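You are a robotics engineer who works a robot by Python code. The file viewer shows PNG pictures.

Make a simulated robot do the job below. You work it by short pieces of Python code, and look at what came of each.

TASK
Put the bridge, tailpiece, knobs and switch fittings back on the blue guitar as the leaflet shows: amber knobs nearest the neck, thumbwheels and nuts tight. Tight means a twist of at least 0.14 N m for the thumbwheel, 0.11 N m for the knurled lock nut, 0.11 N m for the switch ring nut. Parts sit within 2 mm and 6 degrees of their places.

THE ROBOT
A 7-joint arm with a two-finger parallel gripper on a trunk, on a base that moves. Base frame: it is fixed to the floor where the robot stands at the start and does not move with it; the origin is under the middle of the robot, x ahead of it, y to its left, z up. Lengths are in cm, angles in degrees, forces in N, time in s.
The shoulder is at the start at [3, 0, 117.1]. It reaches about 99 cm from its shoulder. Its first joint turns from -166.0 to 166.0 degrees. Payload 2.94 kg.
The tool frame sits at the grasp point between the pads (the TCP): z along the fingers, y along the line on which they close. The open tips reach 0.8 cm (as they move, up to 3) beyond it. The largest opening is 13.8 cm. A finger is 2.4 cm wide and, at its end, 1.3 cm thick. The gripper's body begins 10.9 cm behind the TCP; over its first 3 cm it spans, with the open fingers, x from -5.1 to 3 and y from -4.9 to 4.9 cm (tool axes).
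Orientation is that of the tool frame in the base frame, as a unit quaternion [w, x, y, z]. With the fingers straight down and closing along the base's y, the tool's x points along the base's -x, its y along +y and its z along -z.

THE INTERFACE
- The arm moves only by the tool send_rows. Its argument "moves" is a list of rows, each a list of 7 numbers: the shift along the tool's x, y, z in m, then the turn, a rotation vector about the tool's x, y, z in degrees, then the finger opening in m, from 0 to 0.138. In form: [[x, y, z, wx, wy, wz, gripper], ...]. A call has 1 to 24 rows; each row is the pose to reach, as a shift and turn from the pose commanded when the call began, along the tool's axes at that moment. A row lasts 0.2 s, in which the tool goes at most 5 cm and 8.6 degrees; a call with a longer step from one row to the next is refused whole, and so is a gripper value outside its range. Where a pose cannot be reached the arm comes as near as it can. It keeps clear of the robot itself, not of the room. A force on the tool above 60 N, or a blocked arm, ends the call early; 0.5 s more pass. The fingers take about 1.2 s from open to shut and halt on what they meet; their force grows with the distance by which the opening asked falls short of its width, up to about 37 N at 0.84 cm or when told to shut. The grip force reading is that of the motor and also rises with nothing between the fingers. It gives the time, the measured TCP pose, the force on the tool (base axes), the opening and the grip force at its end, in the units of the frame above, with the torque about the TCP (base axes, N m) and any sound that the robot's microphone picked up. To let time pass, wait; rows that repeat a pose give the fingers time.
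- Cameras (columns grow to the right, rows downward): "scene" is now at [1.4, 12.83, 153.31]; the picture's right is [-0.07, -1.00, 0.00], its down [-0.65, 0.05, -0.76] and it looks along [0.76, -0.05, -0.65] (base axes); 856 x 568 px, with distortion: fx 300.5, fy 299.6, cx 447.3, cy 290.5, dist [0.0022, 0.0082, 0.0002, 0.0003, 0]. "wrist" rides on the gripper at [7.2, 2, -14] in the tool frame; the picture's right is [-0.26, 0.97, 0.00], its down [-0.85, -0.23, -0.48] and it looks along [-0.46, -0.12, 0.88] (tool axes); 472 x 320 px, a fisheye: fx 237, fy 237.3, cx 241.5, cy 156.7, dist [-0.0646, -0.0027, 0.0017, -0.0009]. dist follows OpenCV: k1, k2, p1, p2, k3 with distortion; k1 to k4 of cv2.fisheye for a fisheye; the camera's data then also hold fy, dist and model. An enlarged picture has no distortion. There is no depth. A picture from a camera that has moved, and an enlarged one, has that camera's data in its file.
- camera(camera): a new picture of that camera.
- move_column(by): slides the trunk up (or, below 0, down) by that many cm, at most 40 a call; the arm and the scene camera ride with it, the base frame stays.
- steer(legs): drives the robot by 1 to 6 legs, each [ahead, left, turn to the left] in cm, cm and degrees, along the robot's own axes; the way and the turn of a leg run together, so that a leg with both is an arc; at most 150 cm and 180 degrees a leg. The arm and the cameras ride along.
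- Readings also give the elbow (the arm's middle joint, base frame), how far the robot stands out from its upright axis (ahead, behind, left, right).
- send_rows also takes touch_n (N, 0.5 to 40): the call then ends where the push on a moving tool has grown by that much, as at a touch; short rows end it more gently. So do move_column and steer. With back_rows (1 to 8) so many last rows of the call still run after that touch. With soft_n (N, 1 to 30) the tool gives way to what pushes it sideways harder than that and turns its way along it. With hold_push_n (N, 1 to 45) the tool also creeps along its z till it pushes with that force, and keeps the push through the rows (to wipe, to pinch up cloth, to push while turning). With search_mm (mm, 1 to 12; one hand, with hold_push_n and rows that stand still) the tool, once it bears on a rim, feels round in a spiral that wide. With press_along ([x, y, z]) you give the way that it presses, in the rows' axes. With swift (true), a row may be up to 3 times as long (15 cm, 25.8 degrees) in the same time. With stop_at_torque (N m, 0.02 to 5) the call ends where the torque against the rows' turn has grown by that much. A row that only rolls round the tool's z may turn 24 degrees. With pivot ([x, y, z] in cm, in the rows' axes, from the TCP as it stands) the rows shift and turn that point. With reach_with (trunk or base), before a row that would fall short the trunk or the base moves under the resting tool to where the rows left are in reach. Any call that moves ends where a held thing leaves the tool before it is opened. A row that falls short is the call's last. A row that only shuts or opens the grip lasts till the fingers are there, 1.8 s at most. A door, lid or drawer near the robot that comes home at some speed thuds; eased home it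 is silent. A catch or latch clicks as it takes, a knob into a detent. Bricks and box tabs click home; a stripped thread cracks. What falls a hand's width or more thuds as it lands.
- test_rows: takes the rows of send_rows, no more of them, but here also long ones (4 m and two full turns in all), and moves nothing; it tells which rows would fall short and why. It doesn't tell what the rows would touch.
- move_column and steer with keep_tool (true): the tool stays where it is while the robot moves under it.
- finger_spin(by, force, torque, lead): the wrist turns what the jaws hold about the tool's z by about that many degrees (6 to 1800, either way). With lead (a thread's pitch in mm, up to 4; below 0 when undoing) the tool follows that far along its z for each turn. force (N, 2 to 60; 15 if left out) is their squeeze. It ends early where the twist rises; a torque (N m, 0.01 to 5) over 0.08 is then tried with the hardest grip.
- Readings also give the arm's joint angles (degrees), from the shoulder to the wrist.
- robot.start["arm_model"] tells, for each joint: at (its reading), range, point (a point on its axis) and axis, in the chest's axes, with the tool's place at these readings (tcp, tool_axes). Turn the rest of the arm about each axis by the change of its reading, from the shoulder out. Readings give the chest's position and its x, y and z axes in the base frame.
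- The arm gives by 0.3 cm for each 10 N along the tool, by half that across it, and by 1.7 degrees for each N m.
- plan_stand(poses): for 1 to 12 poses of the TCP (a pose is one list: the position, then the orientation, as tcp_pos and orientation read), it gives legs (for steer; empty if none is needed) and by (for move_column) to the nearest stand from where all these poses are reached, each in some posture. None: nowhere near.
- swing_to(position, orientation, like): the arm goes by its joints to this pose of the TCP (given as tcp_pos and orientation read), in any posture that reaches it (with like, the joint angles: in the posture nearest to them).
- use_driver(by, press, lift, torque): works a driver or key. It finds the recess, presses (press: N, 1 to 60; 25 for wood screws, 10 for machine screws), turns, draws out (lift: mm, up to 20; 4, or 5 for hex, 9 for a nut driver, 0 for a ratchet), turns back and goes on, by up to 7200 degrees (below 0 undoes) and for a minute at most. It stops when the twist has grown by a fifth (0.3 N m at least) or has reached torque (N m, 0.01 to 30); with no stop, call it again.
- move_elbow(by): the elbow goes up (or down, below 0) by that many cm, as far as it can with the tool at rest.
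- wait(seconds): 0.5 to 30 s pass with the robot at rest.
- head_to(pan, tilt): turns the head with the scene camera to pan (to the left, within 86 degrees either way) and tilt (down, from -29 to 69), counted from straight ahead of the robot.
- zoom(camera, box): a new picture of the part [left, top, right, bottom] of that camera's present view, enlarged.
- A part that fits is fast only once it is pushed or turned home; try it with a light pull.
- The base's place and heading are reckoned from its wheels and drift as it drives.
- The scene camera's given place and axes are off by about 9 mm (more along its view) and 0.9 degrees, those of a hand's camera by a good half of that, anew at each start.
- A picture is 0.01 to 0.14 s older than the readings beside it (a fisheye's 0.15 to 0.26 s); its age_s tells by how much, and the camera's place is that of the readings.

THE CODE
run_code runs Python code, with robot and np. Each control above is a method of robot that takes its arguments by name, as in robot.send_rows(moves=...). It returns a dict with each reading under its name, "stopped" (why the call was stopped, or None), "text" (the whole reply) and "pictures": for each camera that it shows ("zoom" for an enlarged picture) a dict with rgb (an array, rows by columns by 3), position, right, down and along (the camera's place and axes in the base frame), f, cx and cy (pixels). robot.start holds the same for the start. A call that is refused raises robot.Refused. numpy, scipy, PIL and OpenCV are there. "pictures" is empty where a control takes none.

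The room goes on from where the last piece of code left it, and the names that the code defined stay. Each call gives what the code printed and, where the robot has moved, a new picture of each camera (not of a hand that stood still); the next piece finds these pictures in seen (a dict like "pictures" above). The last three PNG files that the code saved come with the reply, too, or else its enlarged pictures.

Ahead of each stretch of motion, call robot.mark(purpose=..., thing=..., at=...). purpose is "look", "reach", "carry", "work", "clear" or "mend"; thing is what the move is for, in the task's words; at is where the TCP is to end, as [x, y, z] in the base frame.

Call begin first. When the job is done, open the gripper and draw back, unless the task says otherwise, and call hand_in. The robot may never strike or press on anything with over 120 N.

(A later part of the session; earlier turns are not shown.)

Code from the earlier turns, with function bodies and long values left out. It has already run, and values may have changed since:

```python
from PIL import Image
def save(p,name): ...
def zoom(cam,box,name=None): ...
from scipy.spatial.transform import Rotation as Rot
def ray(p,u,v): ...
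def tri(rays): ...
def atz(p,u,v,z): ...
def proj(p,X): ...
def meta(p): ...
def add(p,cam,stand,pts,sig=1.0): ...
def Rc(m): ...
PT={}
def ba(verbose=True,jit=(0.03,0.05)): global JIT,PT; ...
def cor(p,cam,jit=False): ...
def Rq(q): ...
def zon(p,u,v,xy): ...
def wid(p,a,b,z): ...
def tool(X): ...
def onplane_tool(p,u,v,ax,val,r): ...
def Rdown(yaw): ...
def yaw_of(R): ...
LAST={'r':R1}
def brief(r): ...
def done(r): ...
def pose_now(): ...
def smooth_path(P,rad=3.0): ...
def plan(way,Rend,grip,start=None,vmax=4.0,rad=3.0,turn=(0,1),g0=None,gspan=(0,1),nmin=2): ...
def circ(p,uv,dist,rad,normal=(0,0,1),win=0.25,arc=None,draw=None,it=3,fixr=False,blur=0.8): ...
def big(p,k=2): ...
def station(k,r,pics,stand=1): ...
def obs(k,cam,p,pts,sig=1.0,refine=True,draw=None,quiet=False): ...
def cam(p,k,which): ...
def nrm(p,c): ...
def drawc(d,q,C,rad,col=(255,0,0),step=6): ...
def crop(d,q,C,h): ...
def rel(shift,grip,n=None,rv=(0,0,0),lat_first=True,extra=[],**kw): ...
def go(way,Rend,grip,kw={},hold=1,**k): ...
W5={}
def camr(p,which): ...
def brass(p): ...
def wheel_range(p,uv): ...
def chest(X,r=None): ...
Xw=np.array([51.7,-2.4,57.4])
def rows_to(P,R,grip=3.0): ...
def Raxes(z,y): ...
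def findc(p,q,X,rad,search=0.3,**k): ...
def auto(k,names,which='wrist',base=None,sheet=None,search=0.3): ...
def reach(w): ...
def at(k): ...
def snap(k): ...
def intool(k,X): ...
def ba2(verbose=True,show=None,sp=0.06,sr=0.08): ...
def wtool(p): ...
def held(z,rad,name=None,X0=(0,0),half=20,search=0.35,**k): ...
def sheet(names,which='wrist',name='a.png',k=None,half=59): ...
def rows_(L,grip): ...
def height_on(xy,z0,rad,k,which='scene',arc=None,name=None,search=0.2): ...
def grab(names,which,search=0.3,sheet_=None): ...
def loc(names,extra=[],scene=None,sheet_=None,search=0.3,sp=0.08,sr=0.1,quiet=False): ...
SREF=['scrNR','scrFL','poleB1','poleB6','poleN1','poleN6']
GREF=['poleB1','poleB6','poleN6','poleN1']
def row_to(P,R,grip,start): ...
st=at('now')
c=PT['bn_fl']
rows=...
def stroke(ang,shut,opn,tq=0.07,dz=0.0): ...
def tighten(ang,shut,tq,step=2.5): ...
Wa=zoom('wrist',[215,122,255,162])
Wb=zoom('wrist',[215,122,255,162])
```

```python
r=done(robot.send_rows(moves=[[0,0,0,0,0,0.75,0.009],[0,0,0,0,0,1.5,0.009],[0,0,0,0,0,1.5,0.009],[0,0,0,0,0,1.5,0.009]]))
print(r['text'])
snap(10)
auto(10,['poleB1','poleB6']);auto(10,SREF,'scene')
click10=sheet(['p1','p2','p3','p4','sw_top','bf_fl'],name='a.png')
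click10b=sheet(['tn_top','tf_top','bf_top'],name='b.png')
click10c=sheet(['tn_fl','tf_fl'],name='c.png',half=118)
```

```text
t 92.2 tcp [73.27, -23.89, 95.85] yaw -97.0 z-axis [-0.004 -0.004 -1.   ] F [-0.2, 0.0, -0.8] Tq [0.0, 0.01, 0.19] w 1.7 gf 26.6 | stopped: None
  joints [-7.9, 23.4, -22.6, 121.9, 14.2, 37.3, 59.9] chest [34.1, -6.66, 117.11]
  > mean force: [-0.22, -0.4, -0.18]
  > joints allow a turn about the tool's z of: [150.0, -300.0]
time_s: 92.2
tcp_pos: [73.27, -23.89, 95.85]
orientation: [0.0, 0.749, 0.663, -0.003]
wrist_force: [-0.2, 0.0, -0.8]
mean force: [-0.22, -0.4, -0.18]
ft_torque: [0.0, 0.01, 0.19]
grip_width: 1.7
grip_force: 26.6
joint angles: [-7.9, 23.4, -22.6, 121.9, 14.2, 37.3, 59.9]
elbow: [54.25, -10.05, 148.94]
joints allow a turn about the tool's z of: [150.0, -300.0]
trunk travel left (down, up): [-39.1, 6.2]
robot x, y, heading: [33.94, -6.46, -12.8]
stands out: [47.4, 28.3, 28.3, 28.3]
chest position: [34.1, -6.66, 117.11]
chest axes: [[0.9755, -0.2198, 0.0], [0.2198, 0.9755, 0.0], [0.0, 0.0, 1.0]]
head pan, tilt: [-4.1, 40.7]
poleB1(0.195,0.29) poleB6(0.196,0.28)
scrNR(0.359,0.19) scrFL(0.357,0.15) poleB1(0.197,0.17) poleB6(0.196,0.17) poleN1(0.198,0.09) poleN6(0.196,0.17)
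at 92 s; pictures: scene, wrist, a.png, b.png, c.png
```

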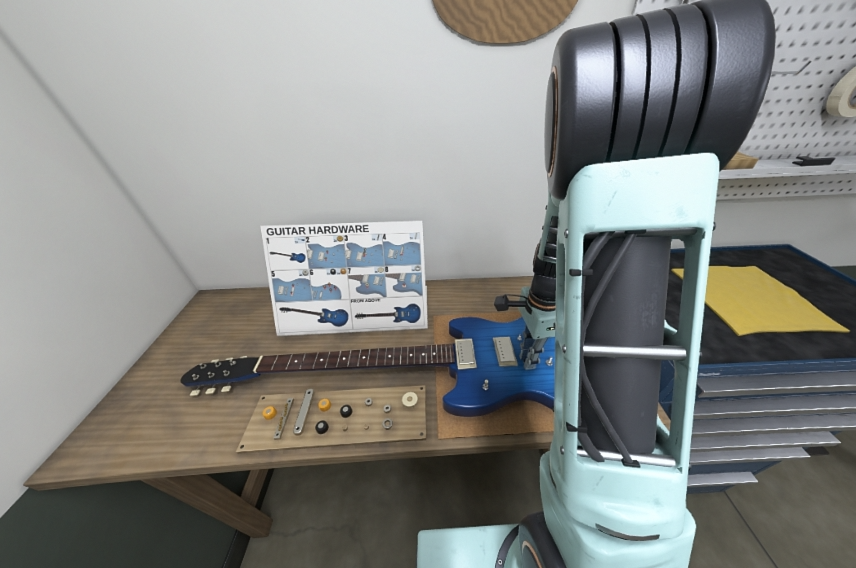

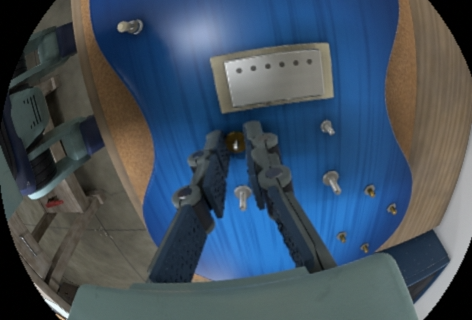

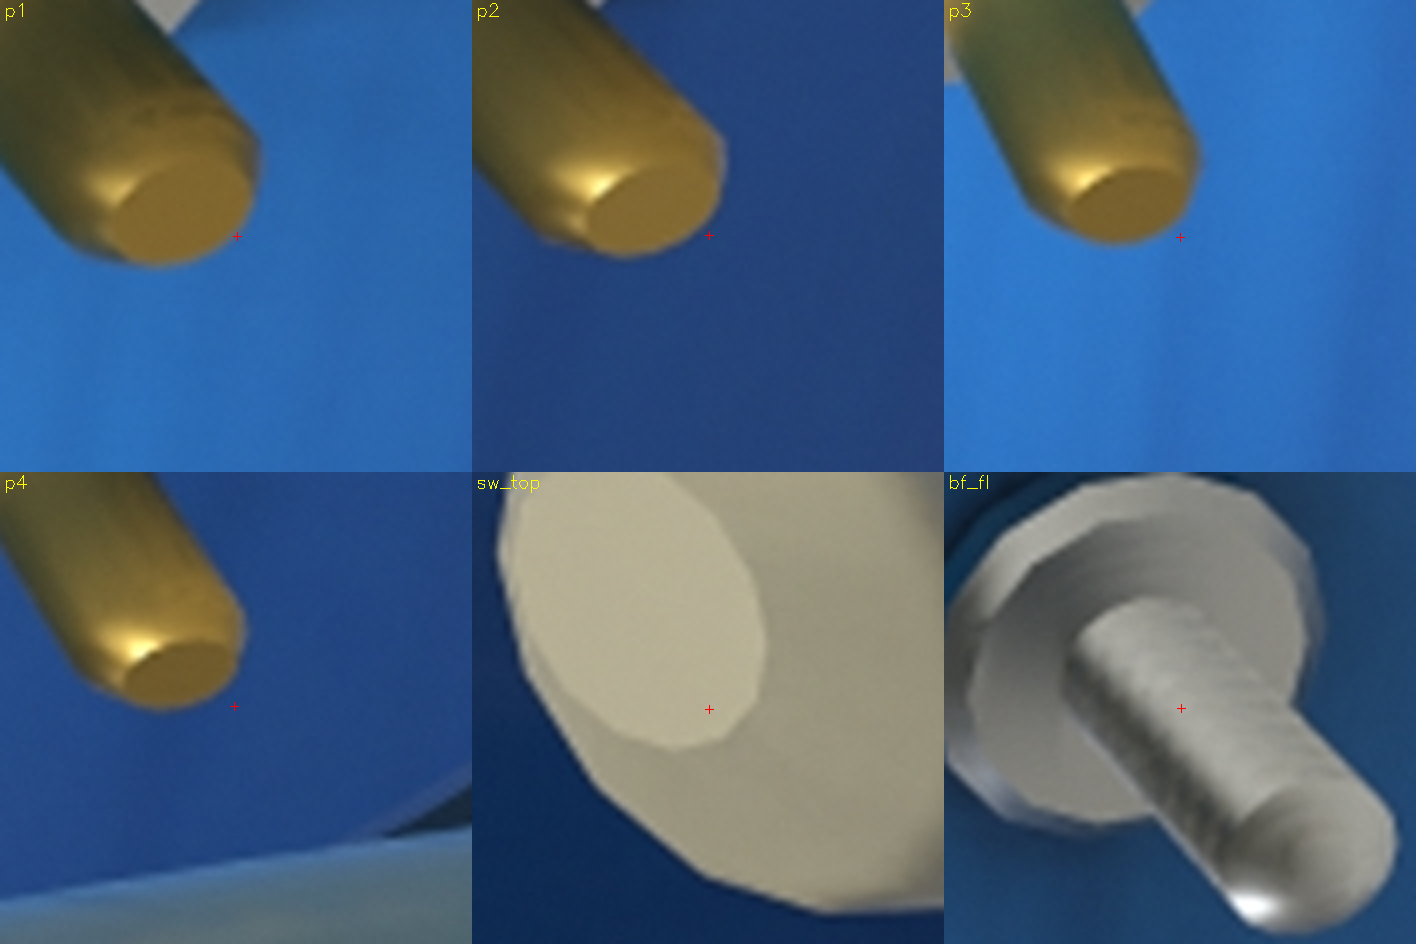

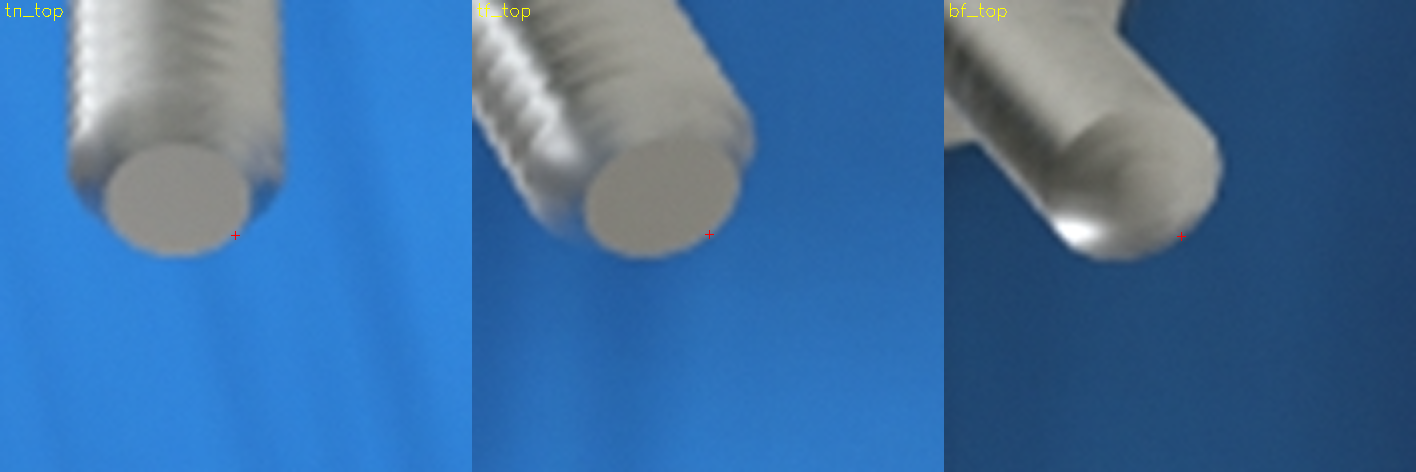

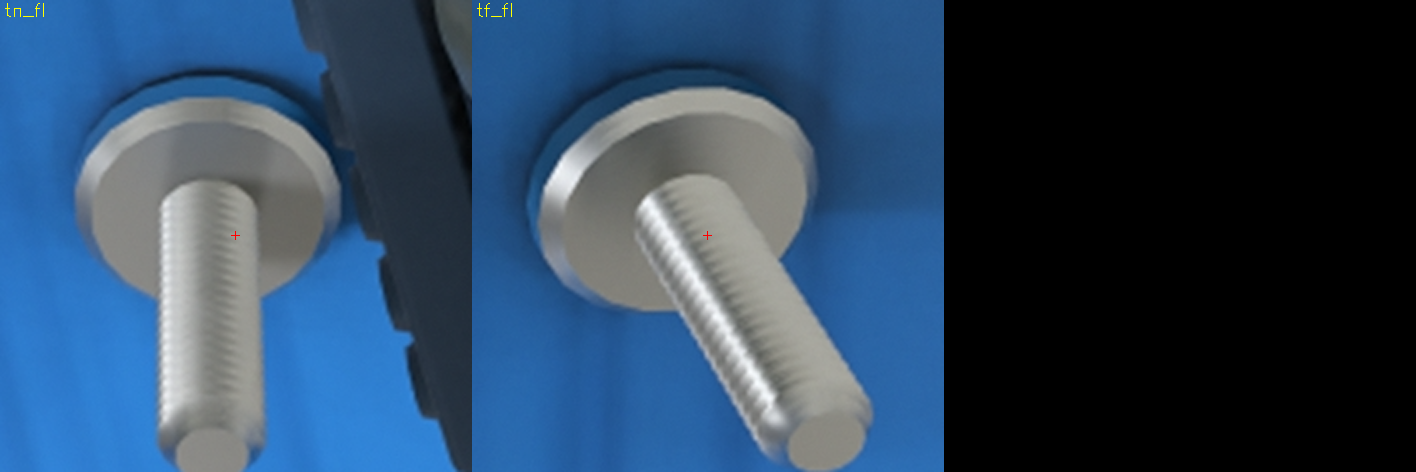

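```python
click10(10,dict(p1=(178,213.5),p2=(652,209.5),p3=(1129,205.5),p4=(180,675.5),sw_top=(638,596),bf_fl=(1137,671)),0.8)
click10b(10,dict(tn_top=(178,200),tf_top=(661.5,196.5)),0.7)
click10c(10,dict(tn_fl=(208.5,217),tf_fl=(685,211.5)),1.0)
ba2()
full=cam(robot.camera(camera='wrist')['pictures']['wrist'],10,'wrist');uv=proj(full,Xw);print(uv)
W10=zoom('wrist',[uv[0]-15,uv[1]-15,uv[0]+15,uv[1]+15],'a.png');print(proj(cam(W10,10,'wrist'),Xw))
W10w=zoom('wrist',[5,80,110,215],'b.png')
```

```text
wm [ 0.295  0.324 -0.095 -0.316  0.181  0.457] [0.026 0.015 0.061 0.055 0.056 0.052]
sm [-0.151  1.195 -0.366 -0.116 -0.715 -0.485] drift [-0.298  0.046 -0.139]
fg [1.19  0.047 1.343 1.369 3.651 1.369 1.473 7.677] rms 0.41766693847423625
st 7 [ 73.213 -23.583  99.472] J [-0.036 -0.038 -0.016  0.028 -0.026  0.018] reach 2.803 w 1.69
st 8 [ 73.39  -23.928  97.048] J [-0.039  0.002 -0.067  0.003  0.023  0.026] reach 2.762 w 1.69
st 9 [ 73.423 -23.838  96.009] J [-0.     0.009  0.021  0.012  0.006  0.01 ] reach 2.836 w 2.47
st 10 [ 73.411 -23.804  95.775] J [ 0.08  -0.021 -0.026 -0.018 -0.017  0.124] reach 2.900 w 1.70
amber1 [77.573 23.108 90.299] [0.053 0.043 0.082] 7
amber2 [78.993 34.574 90.299] [0.063 0.058 0.083] 5
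bf_fl [ 80.616 -25.384  92.989] [0.037 0.041 0.077] 5
bf_top [ 80.604 -25.382  94.261] [0.049 0.056 0.081] 5
black1 [74.81  18.559 90.296] [0.048 0.038 0.082] 5
black2 [72.553 23.552 90.302] [0.05  0.043 0.082] 7
bn_fl [ 73.402 -23.832  92.988] [0.033 0.038 0.077] 2
bn_top [ 73.403 -23.851  94.262] [0.04  0.049 0.081] 5
br_f [80.591 30.657 89.723] [0.065 0.055 0.088] 6
br_n [73.385 32.212 89.723] [0.06  0.056 0.088] 5
lock1 [72.831  9.808 89.833] [0.041 0.031 0.08 ] 5
lock2 [75.599 13.63  89.833] [0.044 0.034 0.08 ] 6
p1 [ 83.963 -34.082  93.852] [0.045 0.057 0.078] 4
p2 [ 87.079 -38.631  93.854] [0.054 0.068 0.079] 4
p3 [ 80.086 -39.798  93.852] [0.045 0.067 0.078] 6
p4 [ 83.197 -44.354  93.849] [0.052 0.078 0.079] 5
plate [73.485  4.642 89.989] [0.037 0.029 0.077] 6
poleB1 [ 75.721 -18.717  93.606] [0.03  0.031 0.07 ] 7
poleB6 [ 80.596 -19.766  93.606] [0.033 0.034 0.071] 7
poleN1 [77.779 -9.152 93.606] [0.033 0.028 0.072] 2
poleN6 [ 82.661 -10.205  93.602] [0.035 0.03  0.071] 5
ring [69.157 10.166 90.439] [0.038 0.031 0.077] 7
scrFL [83.553 36.762 88.942] [0.067 0.063 0.078] 3
scrFR [75.962  1.452 88.941] [0.04  0.029 0.079] 4
scrNR [65.62   3.681 88.943] [0.034 0.029 0.077] 5
sw_top [ 70.026 -11.977  95.399] [0.03  0.028 0.07 ] 5
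tail_f [81.312 26.458 90.112] [0.061 0.048 0.085] 6
tail_n [73.323 28.18  90.114] [0.055 0.049 0.085] 6
tf_fl [ 79.926 -30.541  93.073] [0.039 0.049 0.075] 2
tf_top [ 79.923 -30.557  95.163] [0.037 0.047 0.072] 5
tn_fl [ 71.915 -28.845  93.076] [0.035 0.043 0.074] 2
tn_top [ 71.916 -28.836  95.166] [0.034 0.041 0.071] 6
tw1 [70.107 14.556 90.223] [0.042 0.035 0.081] 4
tw2 [71.049 18.951 90.225] [0.046 0.039 0.081] 6
big 0 wrist lock2 [0.712 3.667]
big 7 wrist @R pin2 [-3.108 -0.462]
[121.184  36.31 ]
[265.727 266.468]
at 92 s; pictures: a.png, b.png
```

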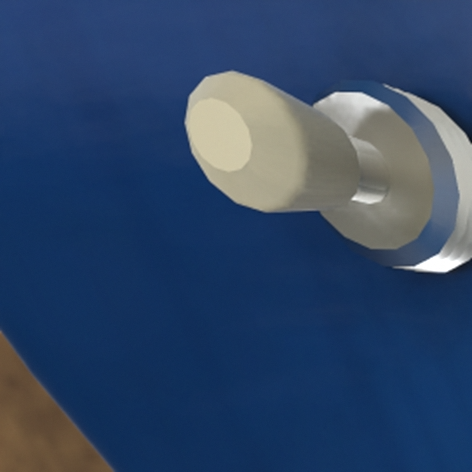

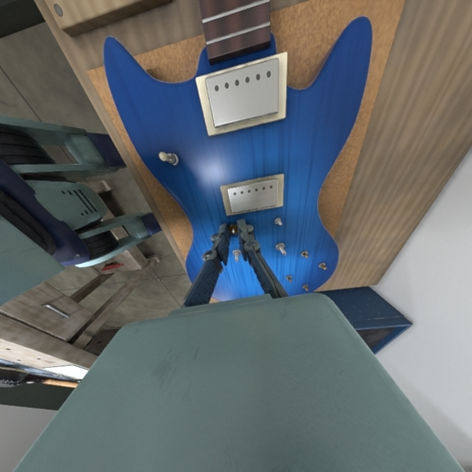

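```python
q=cam(W10w,10,'wrist')
for uv in [(157,260),(105,190),(95,320)]: print('behind/right',chest(atz(q,*uv,0)))
sfull=cam(seen['scene'],10,'scene')
for uv in [(100,480),(430,451),(550,444)]: print('edge',chest(atz(sfull,*uv,88.1)))
def unchest(x,y,z):
    r=LAST['r'];P=np.array(r['chest position'])+np.array(r['chest axes']).T@[x,y,0];P[2]=z;return P
tg=unchest(37,8,104);st=at(10)
robot.mark(purpose='clear',thing='thumbwheel',at=tg.round(1).tolist())
rows=[[0,0,0,0,0,0,0.026]]+plan([[st[0][0],st[0][1],103],tg],Rdown(-12.7),2.6,start=st,turn=(0.12,1),rad=4).tolist()
rows+=[rows[-1]]*2;print(len(rows))
r=done(robot.send_rows(moves=rows[:24]))
full=camr(robot.camera(camera='wrist')['pictures']['wrist'],'wrist');uv=proj(full,Xw);print(uv)
uv=np.clip(uv,20,400)
W11=zoom('wrist',[uv[0]-20,uv[1]-20,uv[0]+20,uv[1]+20],'a.png');print(proj(camr(W11,'wrist'),Xw))
S11=zoom('scene',[505,335,565,375],'b.png')
```

```text
behind/right [ -72.661  -78.879 -117.11 ]
behind/right [ -77.131    7.362 -117.11 ]
behind/right [-270.671 -201.205 -117.11 ]
edge [ 24.399  77.024 -29.01 ]
edge [ 25.363  15.325 -29.01 ]
edge [ 25.364  -9.348 -29.01 ]
21
t 96.8 tcp [72.06, -7.07, 104.06] yaw -13.6 z-axis [ 0.002 -0.002 -1.   ] F [0.9, 0.3, -0.1] Tq [-0.01, 0.01, 0.0] w 2.59 gf 0.0 | stopped: None
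  joints [-18.8, 5.8, -5.9, 127.2, 0.7, 46.9, 13.3] chest [34.1, -6.66, 117.11]
  > mean force: [0.24, -0.33, -0.25]
  > joints allow a turn about the tool's z of: [160.0, -190.0]
[215.552  -3.992]
[229.28  -33.858]
at 97 s; pictures: scene, wrist, a.png, b.png
```

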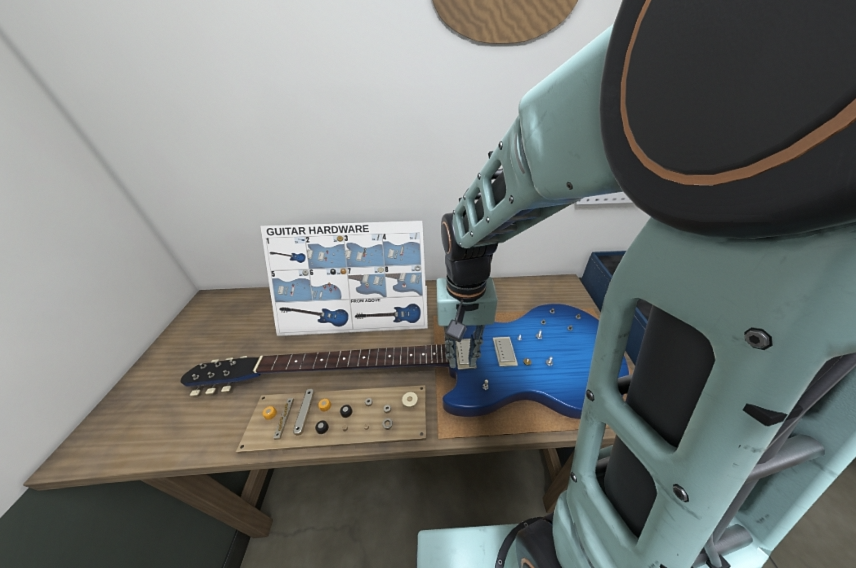

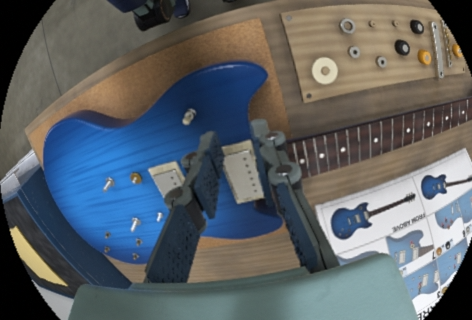

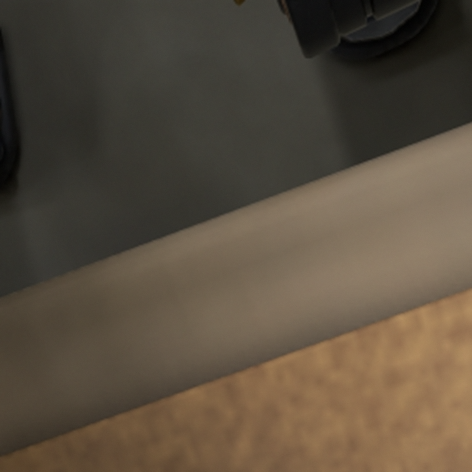

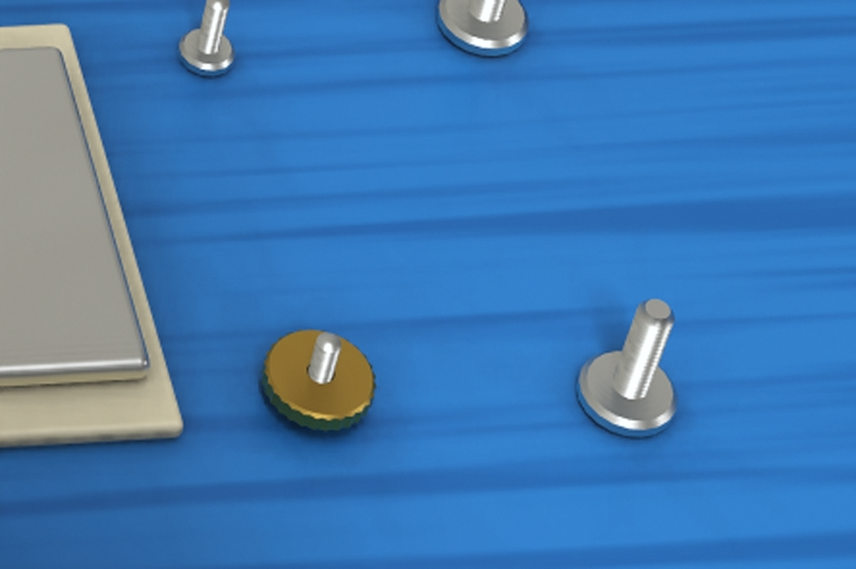

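```python
snap(11)
auto(11,['poleB1','ring','lock1','lock2','plate','black1','black2','amber1','scrFR','scrNR','tail_f']);auto(11,SREF[:4],'scene')
ba2(show=['bn_fl','bf_fl'])
height_on(PT['bn_fl'],93.38,.85,11,'scene',arc=[(150,260),(300,360)])
X,e=tri([ray(cam(W11,11,'wrist'),240,3),ray(cam(W5['w'],5,'wrist'),260,238)]);print('wheel front edge',X,e,chest(X))
robot.mark(purpose='mend',thing='thumbwheel',at=unchest(5,8,104).round(1).tolist())
r=done(robot.steer(legs=[[-32,0,0]]))
print(r['robot x, y, heading'])
S12=zoom('scene',[330,400,560,540],'a.png')
W12=zoom('wrist',[150,0,300,110],'b.png')
```

```text
poleB1(0.195,0.15) ring(0.634,0.08) lock1(0.334,0.07) lock2(0.334,0.00) plate(0.632,0.08) black1(0.548,0.17) black2(0.551,0.11) amber1(0.550,0.08) scrFR(0.359,0.08) NO:scrNR(0.321,0.14) tail_f(0.337,0.07)
scrNR(0.359,0.19) scrFL(0.357,0.15) poleB1(0.197,0.17) poleB6(0.196,0.21)
wm [ 0.293  0.325 -0.091 -0.32   0.18   0.453] [0.026 0.015 0.061 0.054 0.055 0.052]
sm [-0.144  1.194 -0.373 -0.12  -0.715 -0.483] drift [-0.292  0.043 -0.137]
fg [1.19  0.046 1.341 1.369 3.647 1.366 1.473 7.673] rms 0.4088965939299013
st 8 [ 73.381 -23.932  97.05 ] J [-0.048 -0.002 -0.065  0.006  0.023  0.023] reach 2.761 w 1.69
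st 9 [ 73.414 -23.842  96.01 ] J [-0.009  0.005  0.023  0.015  0.005  0.008] reach 2.835 w 2.47
st 10 [ 73.404 -23.807  95.777] J [ 0.073 -0.024 -0.024 -0.017 -0.018  0.122] reach 2.900 w 1.70
st 11 [ 72.115  -7.003 104.014] J [ 0.071  0.028 -0.021 -0.029 -0.019  0.032] reach 2.900 w 2.59
bf_fl [ 80.609 -25.39   92.987] [0.036 0.041 0.076] 5
bn_fl [ 73.394 -23.839  92.986] [0.032 0.037 0.076] 2
big 0 wrist lock2 [0.707 3.667]
big 7 wrist @R pin2 [-3.119 -0.465]
scene top z (np.float64(93.343), np.float64(0.011)) r 0.897 e 0.37
wheel front edge [52.321 -2.64  55.854] [0.028333466620894178, 0.028333466620890257] [ 16.885   7.927 -61.258]
t 99.2 tcp [40.83, -0.36, 103.97] yaw -14.0 z-axis [ 0.004 -0.002 -1.   ] F [0.3, -0.3, 0.3] Tq [-0.02, -0.01, 0.02] w 2.59 gf 0.1 | stopped: None
  joints [-18.8, 5.7, -5.9, 127.2, 0.7, 46.9, 13.3] chest [2.96, 0.4, 117.05]
[2.91, 0.34, -12.9]
at 99 s; pictures: scene, wrist, a.png, b.png
```

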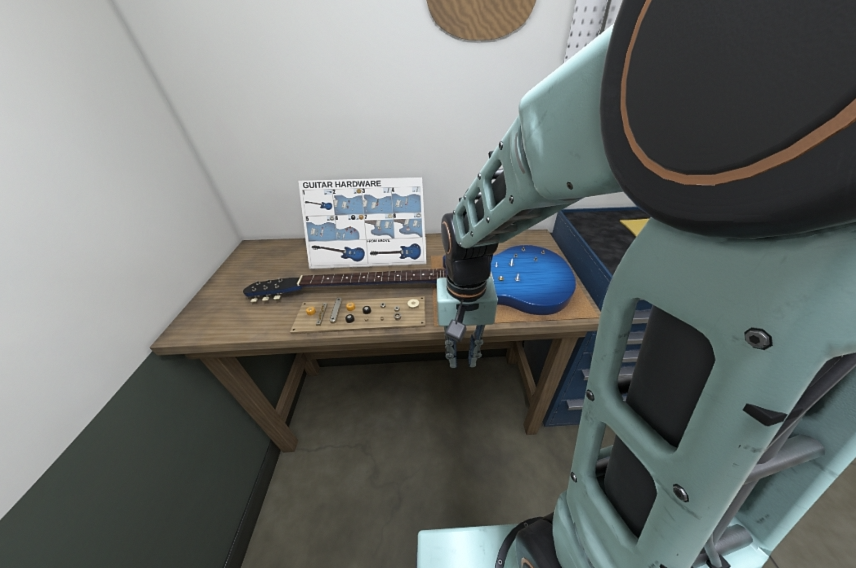

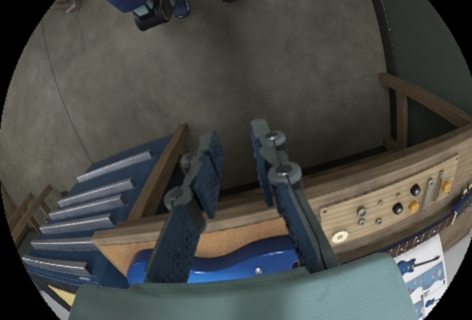

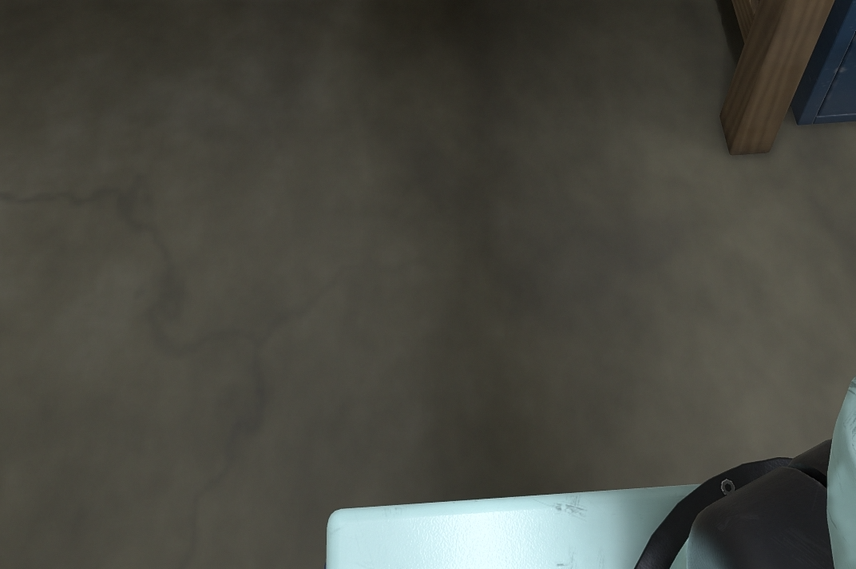

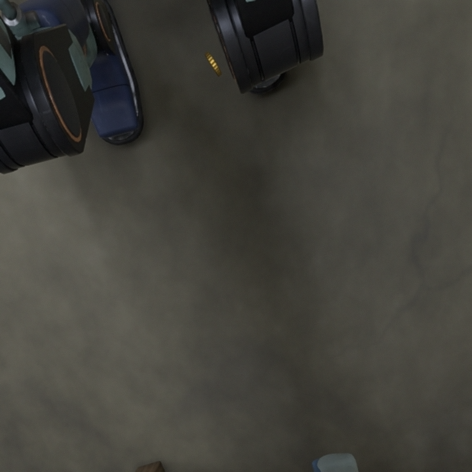

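```python
W12=zoom('wrist',[185,0,245,12],'a.png');q=camr(W12,'wrist');Xw=unchest(16,7.8,55.9);uv=proj(q,Xw);print(uv,W12['f'])
o=wheel_range(W12,uv);print(o,chest(o[0]))
Rch=Rot.from_matrix(np.array(LAST['r']['chest axes']).T)
def probe(X,R,grip,tipz=2.6,pre=10):
    rows=rows_to(X-R.apply([0,0,tipz+pre]),R,grip)+rows_to(X-R.apply([0,0,tipz]),R,grip)
    return robot.test_rows(moves=rows)['text'].replace('; with reach_with the robot looks for a place from which the rows are in reach','')
dh=np.array([0.92,0.39,0]);ax=np.array([-0.39,0.92,0])
for tilt in (35,45,55,65,75):
    z=-dh*np.sin(np.radians(tilt))-np.array([0,0,1])*np.cos(np.radians(tilt))
    print('A',tilt,probe(Xw,Rch*Raxes(z,ax),1.5,tipz=2.8))
for tilt in (20,35,50):
    z=ax*np.cos(np.radians(tilt))-np.array([0,0,1])*np.sin(np.radians(tilt))
    for s in (1,-1): print('B',tilt,s,probe(Xw,Rch*Raxes(z,s*dh),2.4))
```

```text
[236.971 140.233] 1475.5
(array([20.746,  4.346, 58.084]), np.float64(61.52082446012352), np.float64(0.4473147430209564), array([ 0.969,  0.12 , -0.216]), array([-0.116,  0.993,  0.034]), array([-0.219,  0.008, -0.976])) [ 16.411   7.888 -58.97 ]
A 35 would fall short: row 2 (row 2: the arm would meet the robot's body; short by 2.6 cm and 0.0 degrees; no clear posture reaches the last pose from here; it does with the base -7.1 cm ahead and 7.1 to the left)
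A 45 would fall short: row 2 (row 2: the arm would meet the robot's body; short by 2.0 cm and 0.0 degrees; no clear posture reaches the last pose from here; it does with the base -7.1 cm ahead and 7.1 to the left)
A 55 would fall short: row 2 (row 2: the arm would meet the robot's body; short by 1.5 cm and 0.0 degrees; no clear posture reaches the last pose from here; it does with the base -7.1 cm ahead and 7.1 to the left)
A 65 would fall short: row 2 (row 2: the arm would meet the robot's body; short by 2.2 cm and 0.0 degrees; no clear posture reaches the last pose from here; it does with the base -7.1 cm ahead and 7.1 to the left and the trunk moved by -15.0)
A 75 would fall short: row 1, 2 (row 1: joint 2 at its end (1 is at the shoulder); short by 2.6 cm and 5.0 degrees; no clear posture reaches the last pose from here; it does with the base -7.1 cm ahead and 7.1 to the left and the trunk moved by -15.0)
B 20 1 would fall short: row 2 (row 2: the arm would meet the robot's body; short by 5.4 cm and 0.0 degrees; no clear posture reaches the last pose from here; it does with the base -10.0 cm ahead and 0.0 to the left)
B 20 -1 would fall short: row 1, 2 (row 1: joint 4 at its end (1 is at the shoulder); short by 35.3 cm and 93.0 degrees; no clear posture reaches the last pose from here; it does with the base -10.0 cm ahead and 0.0 to the left)
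B 35 1 would fall short: row 2 (row 2: the arm would meet the robot's body; short by 6.5 cm and 0.0 degrees; no clear posture reaches the last pose from here; it does with the base -10.0 cm ahead and 0.0 to the left)
B 35 -1 would fall short: row 1, 2 (row 1: joint 4 at its end (1 is at the shoulder); short by 32.3 cm and 86.0 degrees; no clear posture reaches the last pose from here; it does with the base -10.0 cm ahead and 0.0 to the left)
B 50 1 would fall short: row 2 (row 2: the arm would meet the robot's body; short by 8.9 cm and 0.0 degrees; no clear posture reaches the last pose from here; it does with the base -7.1 cm ahead and 7.1 to the left)
B 50 -1 would fall short: row 1, 2 (row 1: joint 4 at its end (1 is at the shoulder); short by 29.8 cm and 82.0 degrees; no clear posture reaches the last pose from here; it does with the base -7.1 cm ahead and 7.1 to the left)
at 99 s; pictures: scene, wrist, a.png
```

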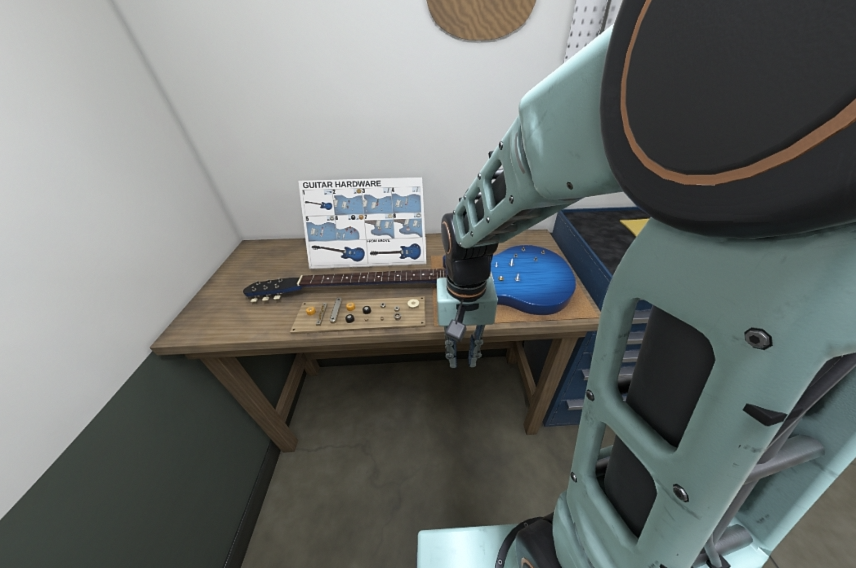

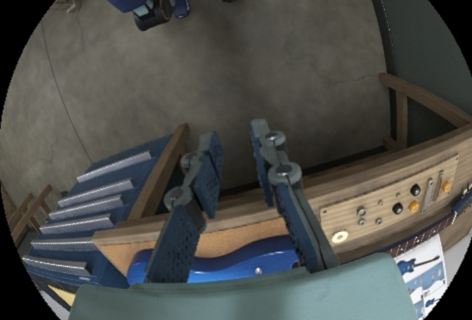

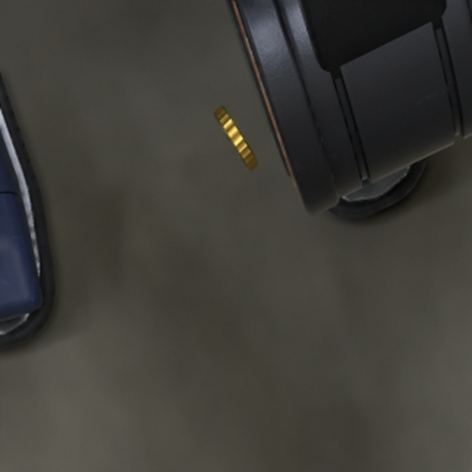

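```python
import re
def short(P1,P2,R,grip=0.8,tipz=2.8):
    rows=rows_to(P1-R.apply([0,0,tipz]),R,grip)+rows_to(P2-R.apply([0,0,tipz]),R,grip)
    t=robot.test_rows(moves=rows)['text'];m=re.search(r'row (\d): (.*?); short by ([\d.]+) cm and ([\d.]+)',t)
    return (0.0,'') if not m else (float(m.group(3)),'' if (m.group(1)=='2' and 'body' in m.group(2)) else m.group(1)+m.group(2)[:12])
R=Rch*Raxes([-np.sin(1.0),0,-np.cos(1.0)],[0,1,0])
for z in (75,68,63,60,58,57,56,55,54,52,48):
    s=short(unchest(28,7.8,z),unchest(10,7.8,z),R);print('z',z,'x limit',10+s[0],s[1])
for x in (14,15,16,17,18,19,20,22):
    s=short(unchest(x,7.8,68),unchest(x,7.8,50),R);print('x',x,'z limit',50+s[0],s[1])
for y in (-10,0,15,20,25):
    s=short(unchest(28,y,56),unchest(10,y,56),R);s2=short(unchest(28,y,62),unchest(10,y,62),R);print('y',y,'x limit',10+s[0],s[1],10+s2[0],s2[1])
```

```text
z 75 x limit 10.8 
z 68 x limit 16.3 
z 63 x limit 16.3 
z 60 x limit 16.3 
z 58 x limit 16.3 
z 57 x limit 16.3 
z 56 x limit 20.7 
z 55 x limit 21.4 
z 54 x limit 21.8 
z 52 x limit 21.8 
z 48 x limit 12.9 1joint 2 at i
x 14 z limit 53.4 1the arm woul
x 15 z limit 52.5 1the arm woul
x 16 z limit 50.6 1the arm woul
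x 17 z limit 56.8 
x 18 z limit 56.8 
x 19 z limit 56.8 
x 20 z limit 56.8 
x 22 z limit 50.0 
y -10 x limit 20.7  16.3 
y 0 x limit 20.7  16.3 
y 15 x limit 20.7  16.3 
y 20 x limit 20.7  16.3 
y 25 x limit 10.7 1joint 2 at i 10.0
at 99 s; pictures: scene, wrist
```

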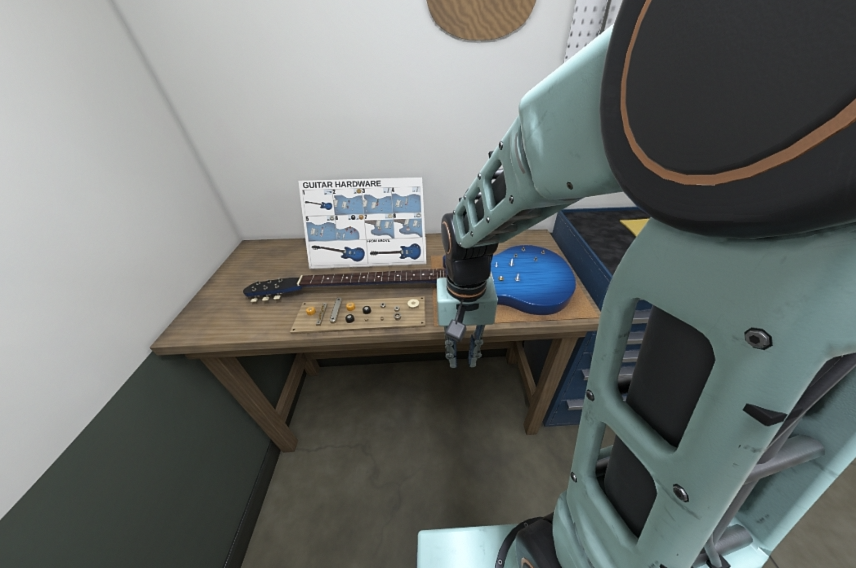

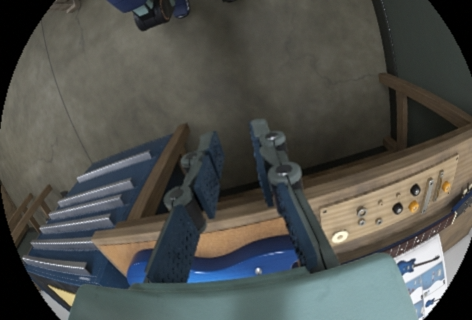

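```python
Xw=unchest(16,7.8,55.7)
robot.mark(purpose='mend',thing='thumbwheel',at=unchest(18.3,8.8,57).round(1).tolist())
r=done(robot.move_column(by=-20))
Rch=Rot.from_matrix(np.array(LAST['r']['chest axes']).T)
def RA(tilt,dh=dh):
    dh=dh/np.linalg.norm(dh);z=-dh*np.sin(np.radians(tilt))-np.array([0,0,1])*np.cos(np.radians(tilt));return Rch*Raxes(z,[-dh[1],dh[0],0])
for tilt in (15,22,30,60,75,82,86,90):
    for g in (1.6,):
        s=short(unchest(16,7.8,62),unchest(16,7.8,52),RA(tilt),g);print(tilt,g,'z limit of tip middle',52+s[0],s[1],'low corner',52+s[0]-1.2*np.sin(np.radians(tilt)))
```

```text
t 102.2 tcp [40.85, -0.29, 84.02] yaw -14.0 z-axis [ 0.006 -0.003 -1.   ] F [-0.3, -0.1, 0.1] Tq [0.02, 0.01, -0.01] w 2.59 gf 0.1 | stopped: None
  joints [-19.3, 5.7, -6.4, 127.2, 0.8, 46.9, 13.2] chest [2.84, 0.44, 97.14]
15 1.6 z limit of tip middle 61.3 1joint 4 at i low corner 60.98941714587697
22 1.6 z limit of tip middle 61.3  low corner 60.850472087900904
30 1.6 z limit of tip middle 61.4  low corner 60.8
60 1.6 z limit of tip middle 62.0  low corner 60.96076951545867
75 1.6 z limit of tip middle 52.3 1the arm woul low corner 51.140889008453115
82 1.6 z limit of tip middle 52.5 1the arm woul low corner 51.311678317510115
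86 1.6 z limit of tip middle 52.4 1the arm woul low corner 51.20292313968821
90 1.6 z limit of tip middle 52.4 1the arm woul low corner 51.199999999999996
at 102 s; pictures: scene, wrist
```

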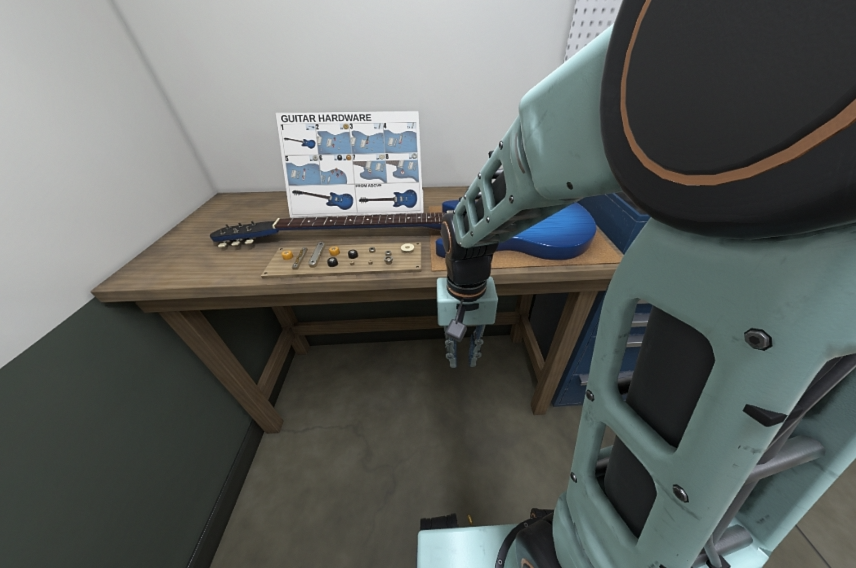

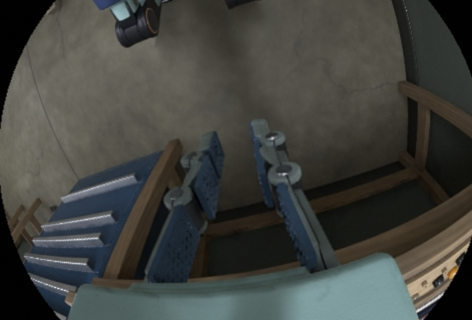

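```python
S13=zoom('scene',[452,506,488,530],'a.png');q=camr(S13,'scene');print(proj(q,Xw),meta(S13))
R=Rch*Raxes([-np.sin(1.0),0,-np.cos(1.0)],[0,1,0])
for z in (68,63,62,61,60,58,57,56,54):
    s=short(unchest(28,7.8,z),unchest(10,7.8,z),R);print('z',z,'x limit',10+s[0],s[1])
for x in (17,18,20):
    s=short(unchest(x,7.8,66),unchest(x,7.8,50),R);print('x',x,'z limit',50+s[0],s[1])
for tilt in (75,82,86,90):
    s=short(unchest(18,7.8,60),unchest(18,7.8,52),RA(tilt),1.2);s2=short(unchest(24,7.8,57.5),unchest(12,7.8,57.5),RA(tilt),1.2);s3=short(unchest(24,7.8,57.5),unchest(12,7.8,57.5),RA(tilt,np.array([1.,0,0])),1.2)
    print(tilt,'z limit',52+s[0],s[1],'x limit',12+s2[0],s2[1],'square',12+s3[0],s3[1])
```

```text
[410.099 327.111] {'position': array([  7.13,  12.55, 133.29]), 'right': array([-0.296, -0.955,  0.   ]), 'down': array([-0.623,  0.193, -0.758]), 'along': array([ 0.724, -0.224, -0.652]), 'f': 4706.3, 'cx': 74.6, 'cy': -3273.3, 'age_s': 0.03}
z 68 x limit 11.0 
z 63 x limit 11.0 
z 62 x limit 15.2 
z 61 x limit 15.7 
z 60 x limit 16.4 
z 58 x limit 16.4 
z 57 x limit 16.6 
z 56 x limit 21.0 
z 54 x limit 22.0 
x 17 z limit 56.7 
x 18 z limit 56.7 
x 20 z limit 56.7 
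75 z limit 56.9  x limit 17.0  square 16.2 
82 z limit 56.9  x limit 16.9  square 16.0 
86 z limit 56.9  x limit 16.7  square 16.1 
90 z limit 56.9  x limit 16.7  square 15.9
at 102 s; pictures: scene, wrist, a.png
```

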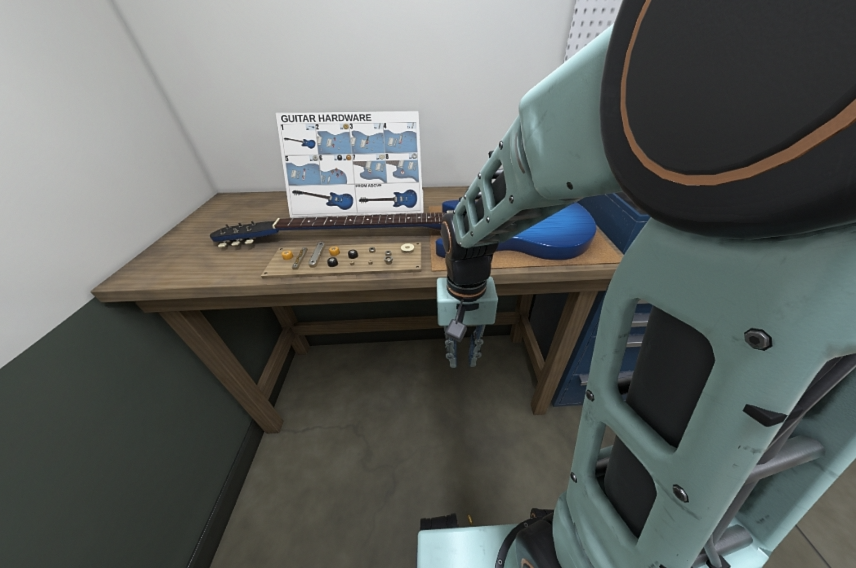

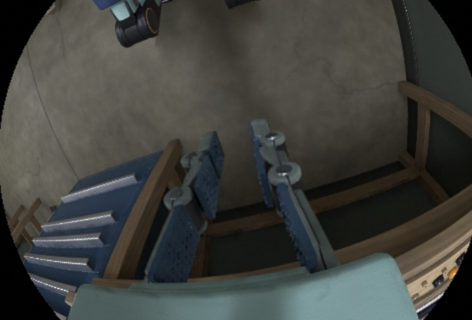

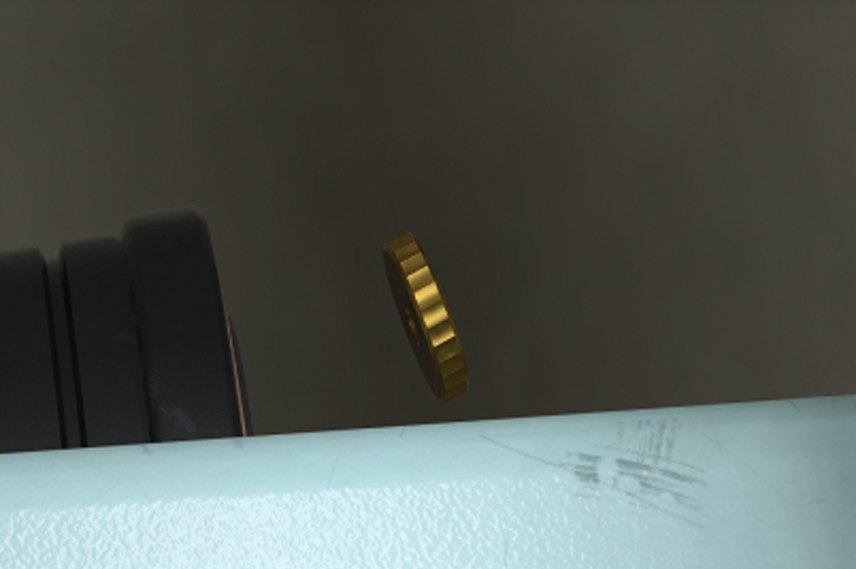

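```python
X1=atz(q,427,316,55.55);a=atz(q,397,238,55.55);b=atz(q,456,396,55.55);print(chest(X1),Rch.inv().apply(a-b))
Xw=X1;dh=Rch.inv().apply(a-b);dh[2]=0;dh/=np.linalg.norm(dh)
r=done(robot.move_column(by=-11))
Rch=Rot.from_matrix(np.array(LAST['r']['chest axes']).T);print(r['elbow'],r['trunk travel left (down, up)'])
for tilt in (30,60,75,82,86,90):
    s=short(unchest(15.3,7.3,60),unchest(15.3,7.3,52),RA(tilt,dh),1.4);print(tilt,'z limit of tip middle',52+s[0],s[1],'low corner',52+s[0]-1.2*np.sin(np.radians(tilt)))
S13=zoom('scene',[452,480,500,512],'a.png');q=camr(S13,'scene');print(proj(q,Xw))
```

```text
[ 16.263   7.541 -41.59 ] [1.744 0.592 0.   ]
t 104.1 tcp [40.86, -0.25, 73.17] yaw -14.0 z-axis [ 0.004 -0.002 -1.   ] F [0.2, 0.5, -0.7] Tq [-0.03, 0.0, -0.03] w 2.59 gf 0.1 | stopped: None
  joints [-19.3, 5.7, -6.5, 127.1, 0.8, 47.1, 13.2] chest [2.85, 0.35, 86.08]
[12.65, -0.34, 121.6] [-8.1, 37.2]
30 z limit of tip middle 56.6  low corner 56.0
60 z limit of tip middle 57.0  low corner 55.96076951545867
75 z limit of tip middle 57.1  low corner 55.94088900845312
82 z limit of tip middle 57.1  low corner 55.911678317510116
86 z limit of tip middle 57.1  low corner 55.90292313968821
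90 z limit of tip middle 57.1  low corner 55.9
[376.436 414.794]
at 104 s; pictures: scene, wrist, a.png
```

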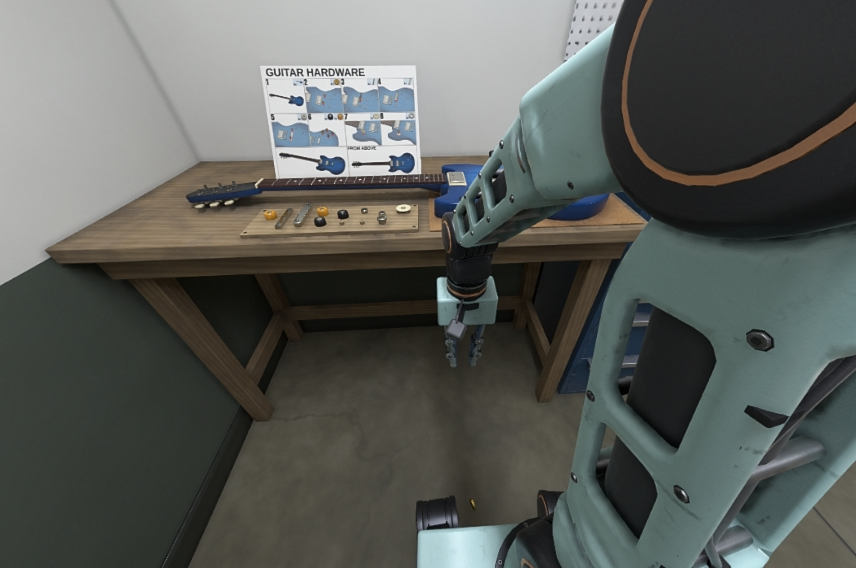

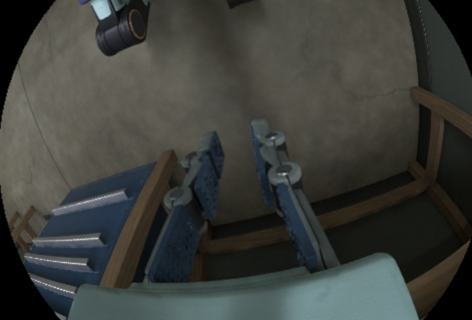

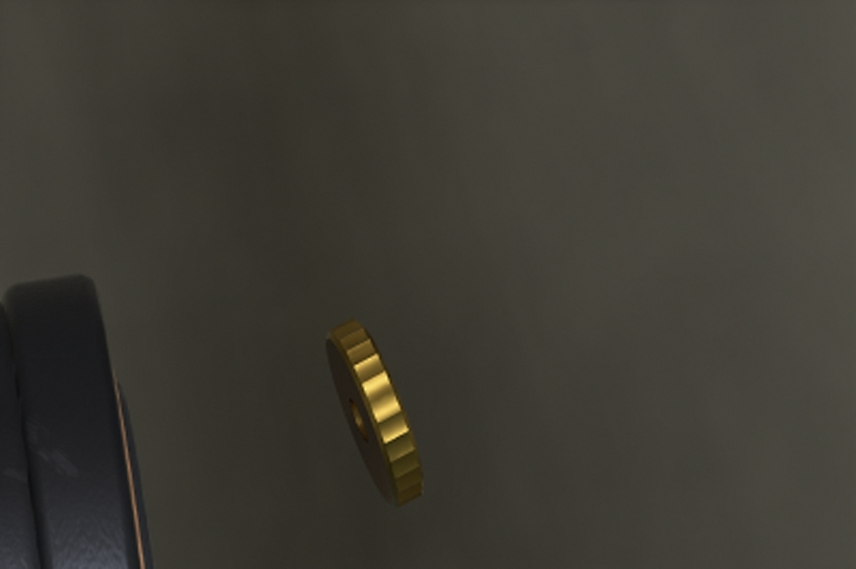

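```python
X1=atz(q,375,413,55.8);a=atz(q,342,326,55.8);b=atz(q,410,501,55.8);dh=Rch.inv().apply(a-b);print(chest(X1),dh);dh[2]=0;dh/=np.linalg.norm(dh)
Xw=X1;RG=RA(70,dh)
Pg=Xw-RG.apply([1.15,0,2.5])      # pad's low corner just past the wheel's middle
Ppre=Pg-RG.apply([0,0,3.2])+[0,0,0.3]
rows=plan([Ppre],RG,1.6,vmax=3.0).tolist();rows+=[rows[-1]]*3
print(len(rows),robot.test_rows(moves=rows)['text'])
robot.mark(purpose='mend',thing='thumbwheel',at=Pg.round(1).tolist())
r=done(robot.send_rows(moves=rows))
S14=zoom('scene',[445,478,499,514],'a.png')
W14=zoom('wrist',[210,85,275,150],'b.png')
print(proj(camr(S14,'scene'),Xw),proj(camr(W14,'wrist'),Xw))
```

```text
[ 16.192   7.661 -30.28 ] [1.759 0.591 0.   ]
17 would fall short: row 12, 13, 14, 15, 16, 17 (row 12: the arm would meet the robot's body; short by 0.4 cm and 1.0 degrees; no clear posture reaches the last pose from here; it does with the base -7.1 cm ahead and 7.1 to the left; it does with the tool turned by [-3.0, 30.0, 0.0] degrees about the base axes; with reach_with the robot looks for a place from which the rows are in reach)
t 107.0 tcp [27.04, 4.2, 58.06] yaw 4.2 z-axis [-0.903 -0.073 -0.424] F [0.0, -0.2, 0.0] Tq [0.02, -0.05, 0.02] w 1.58 gf 0.0 | stopped: None
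  joints [-20.5, 58.7, 1.0, 103.7, 2.6, 82.6, 2.7] chest [2.84, 0.35, 86.08]
  > out of reach, approached as far as the arm can: row 12 (row 12: the arm would meet the robot's body; short by 0.3 cm and 1.0 degrees)
  > joints allow a turn about the tool's z of: [0.0, -20.0]
[437.589 412.226] [196.368 213.965]
at 107 s; pictures: scene, wrist, a.png, b.png
```

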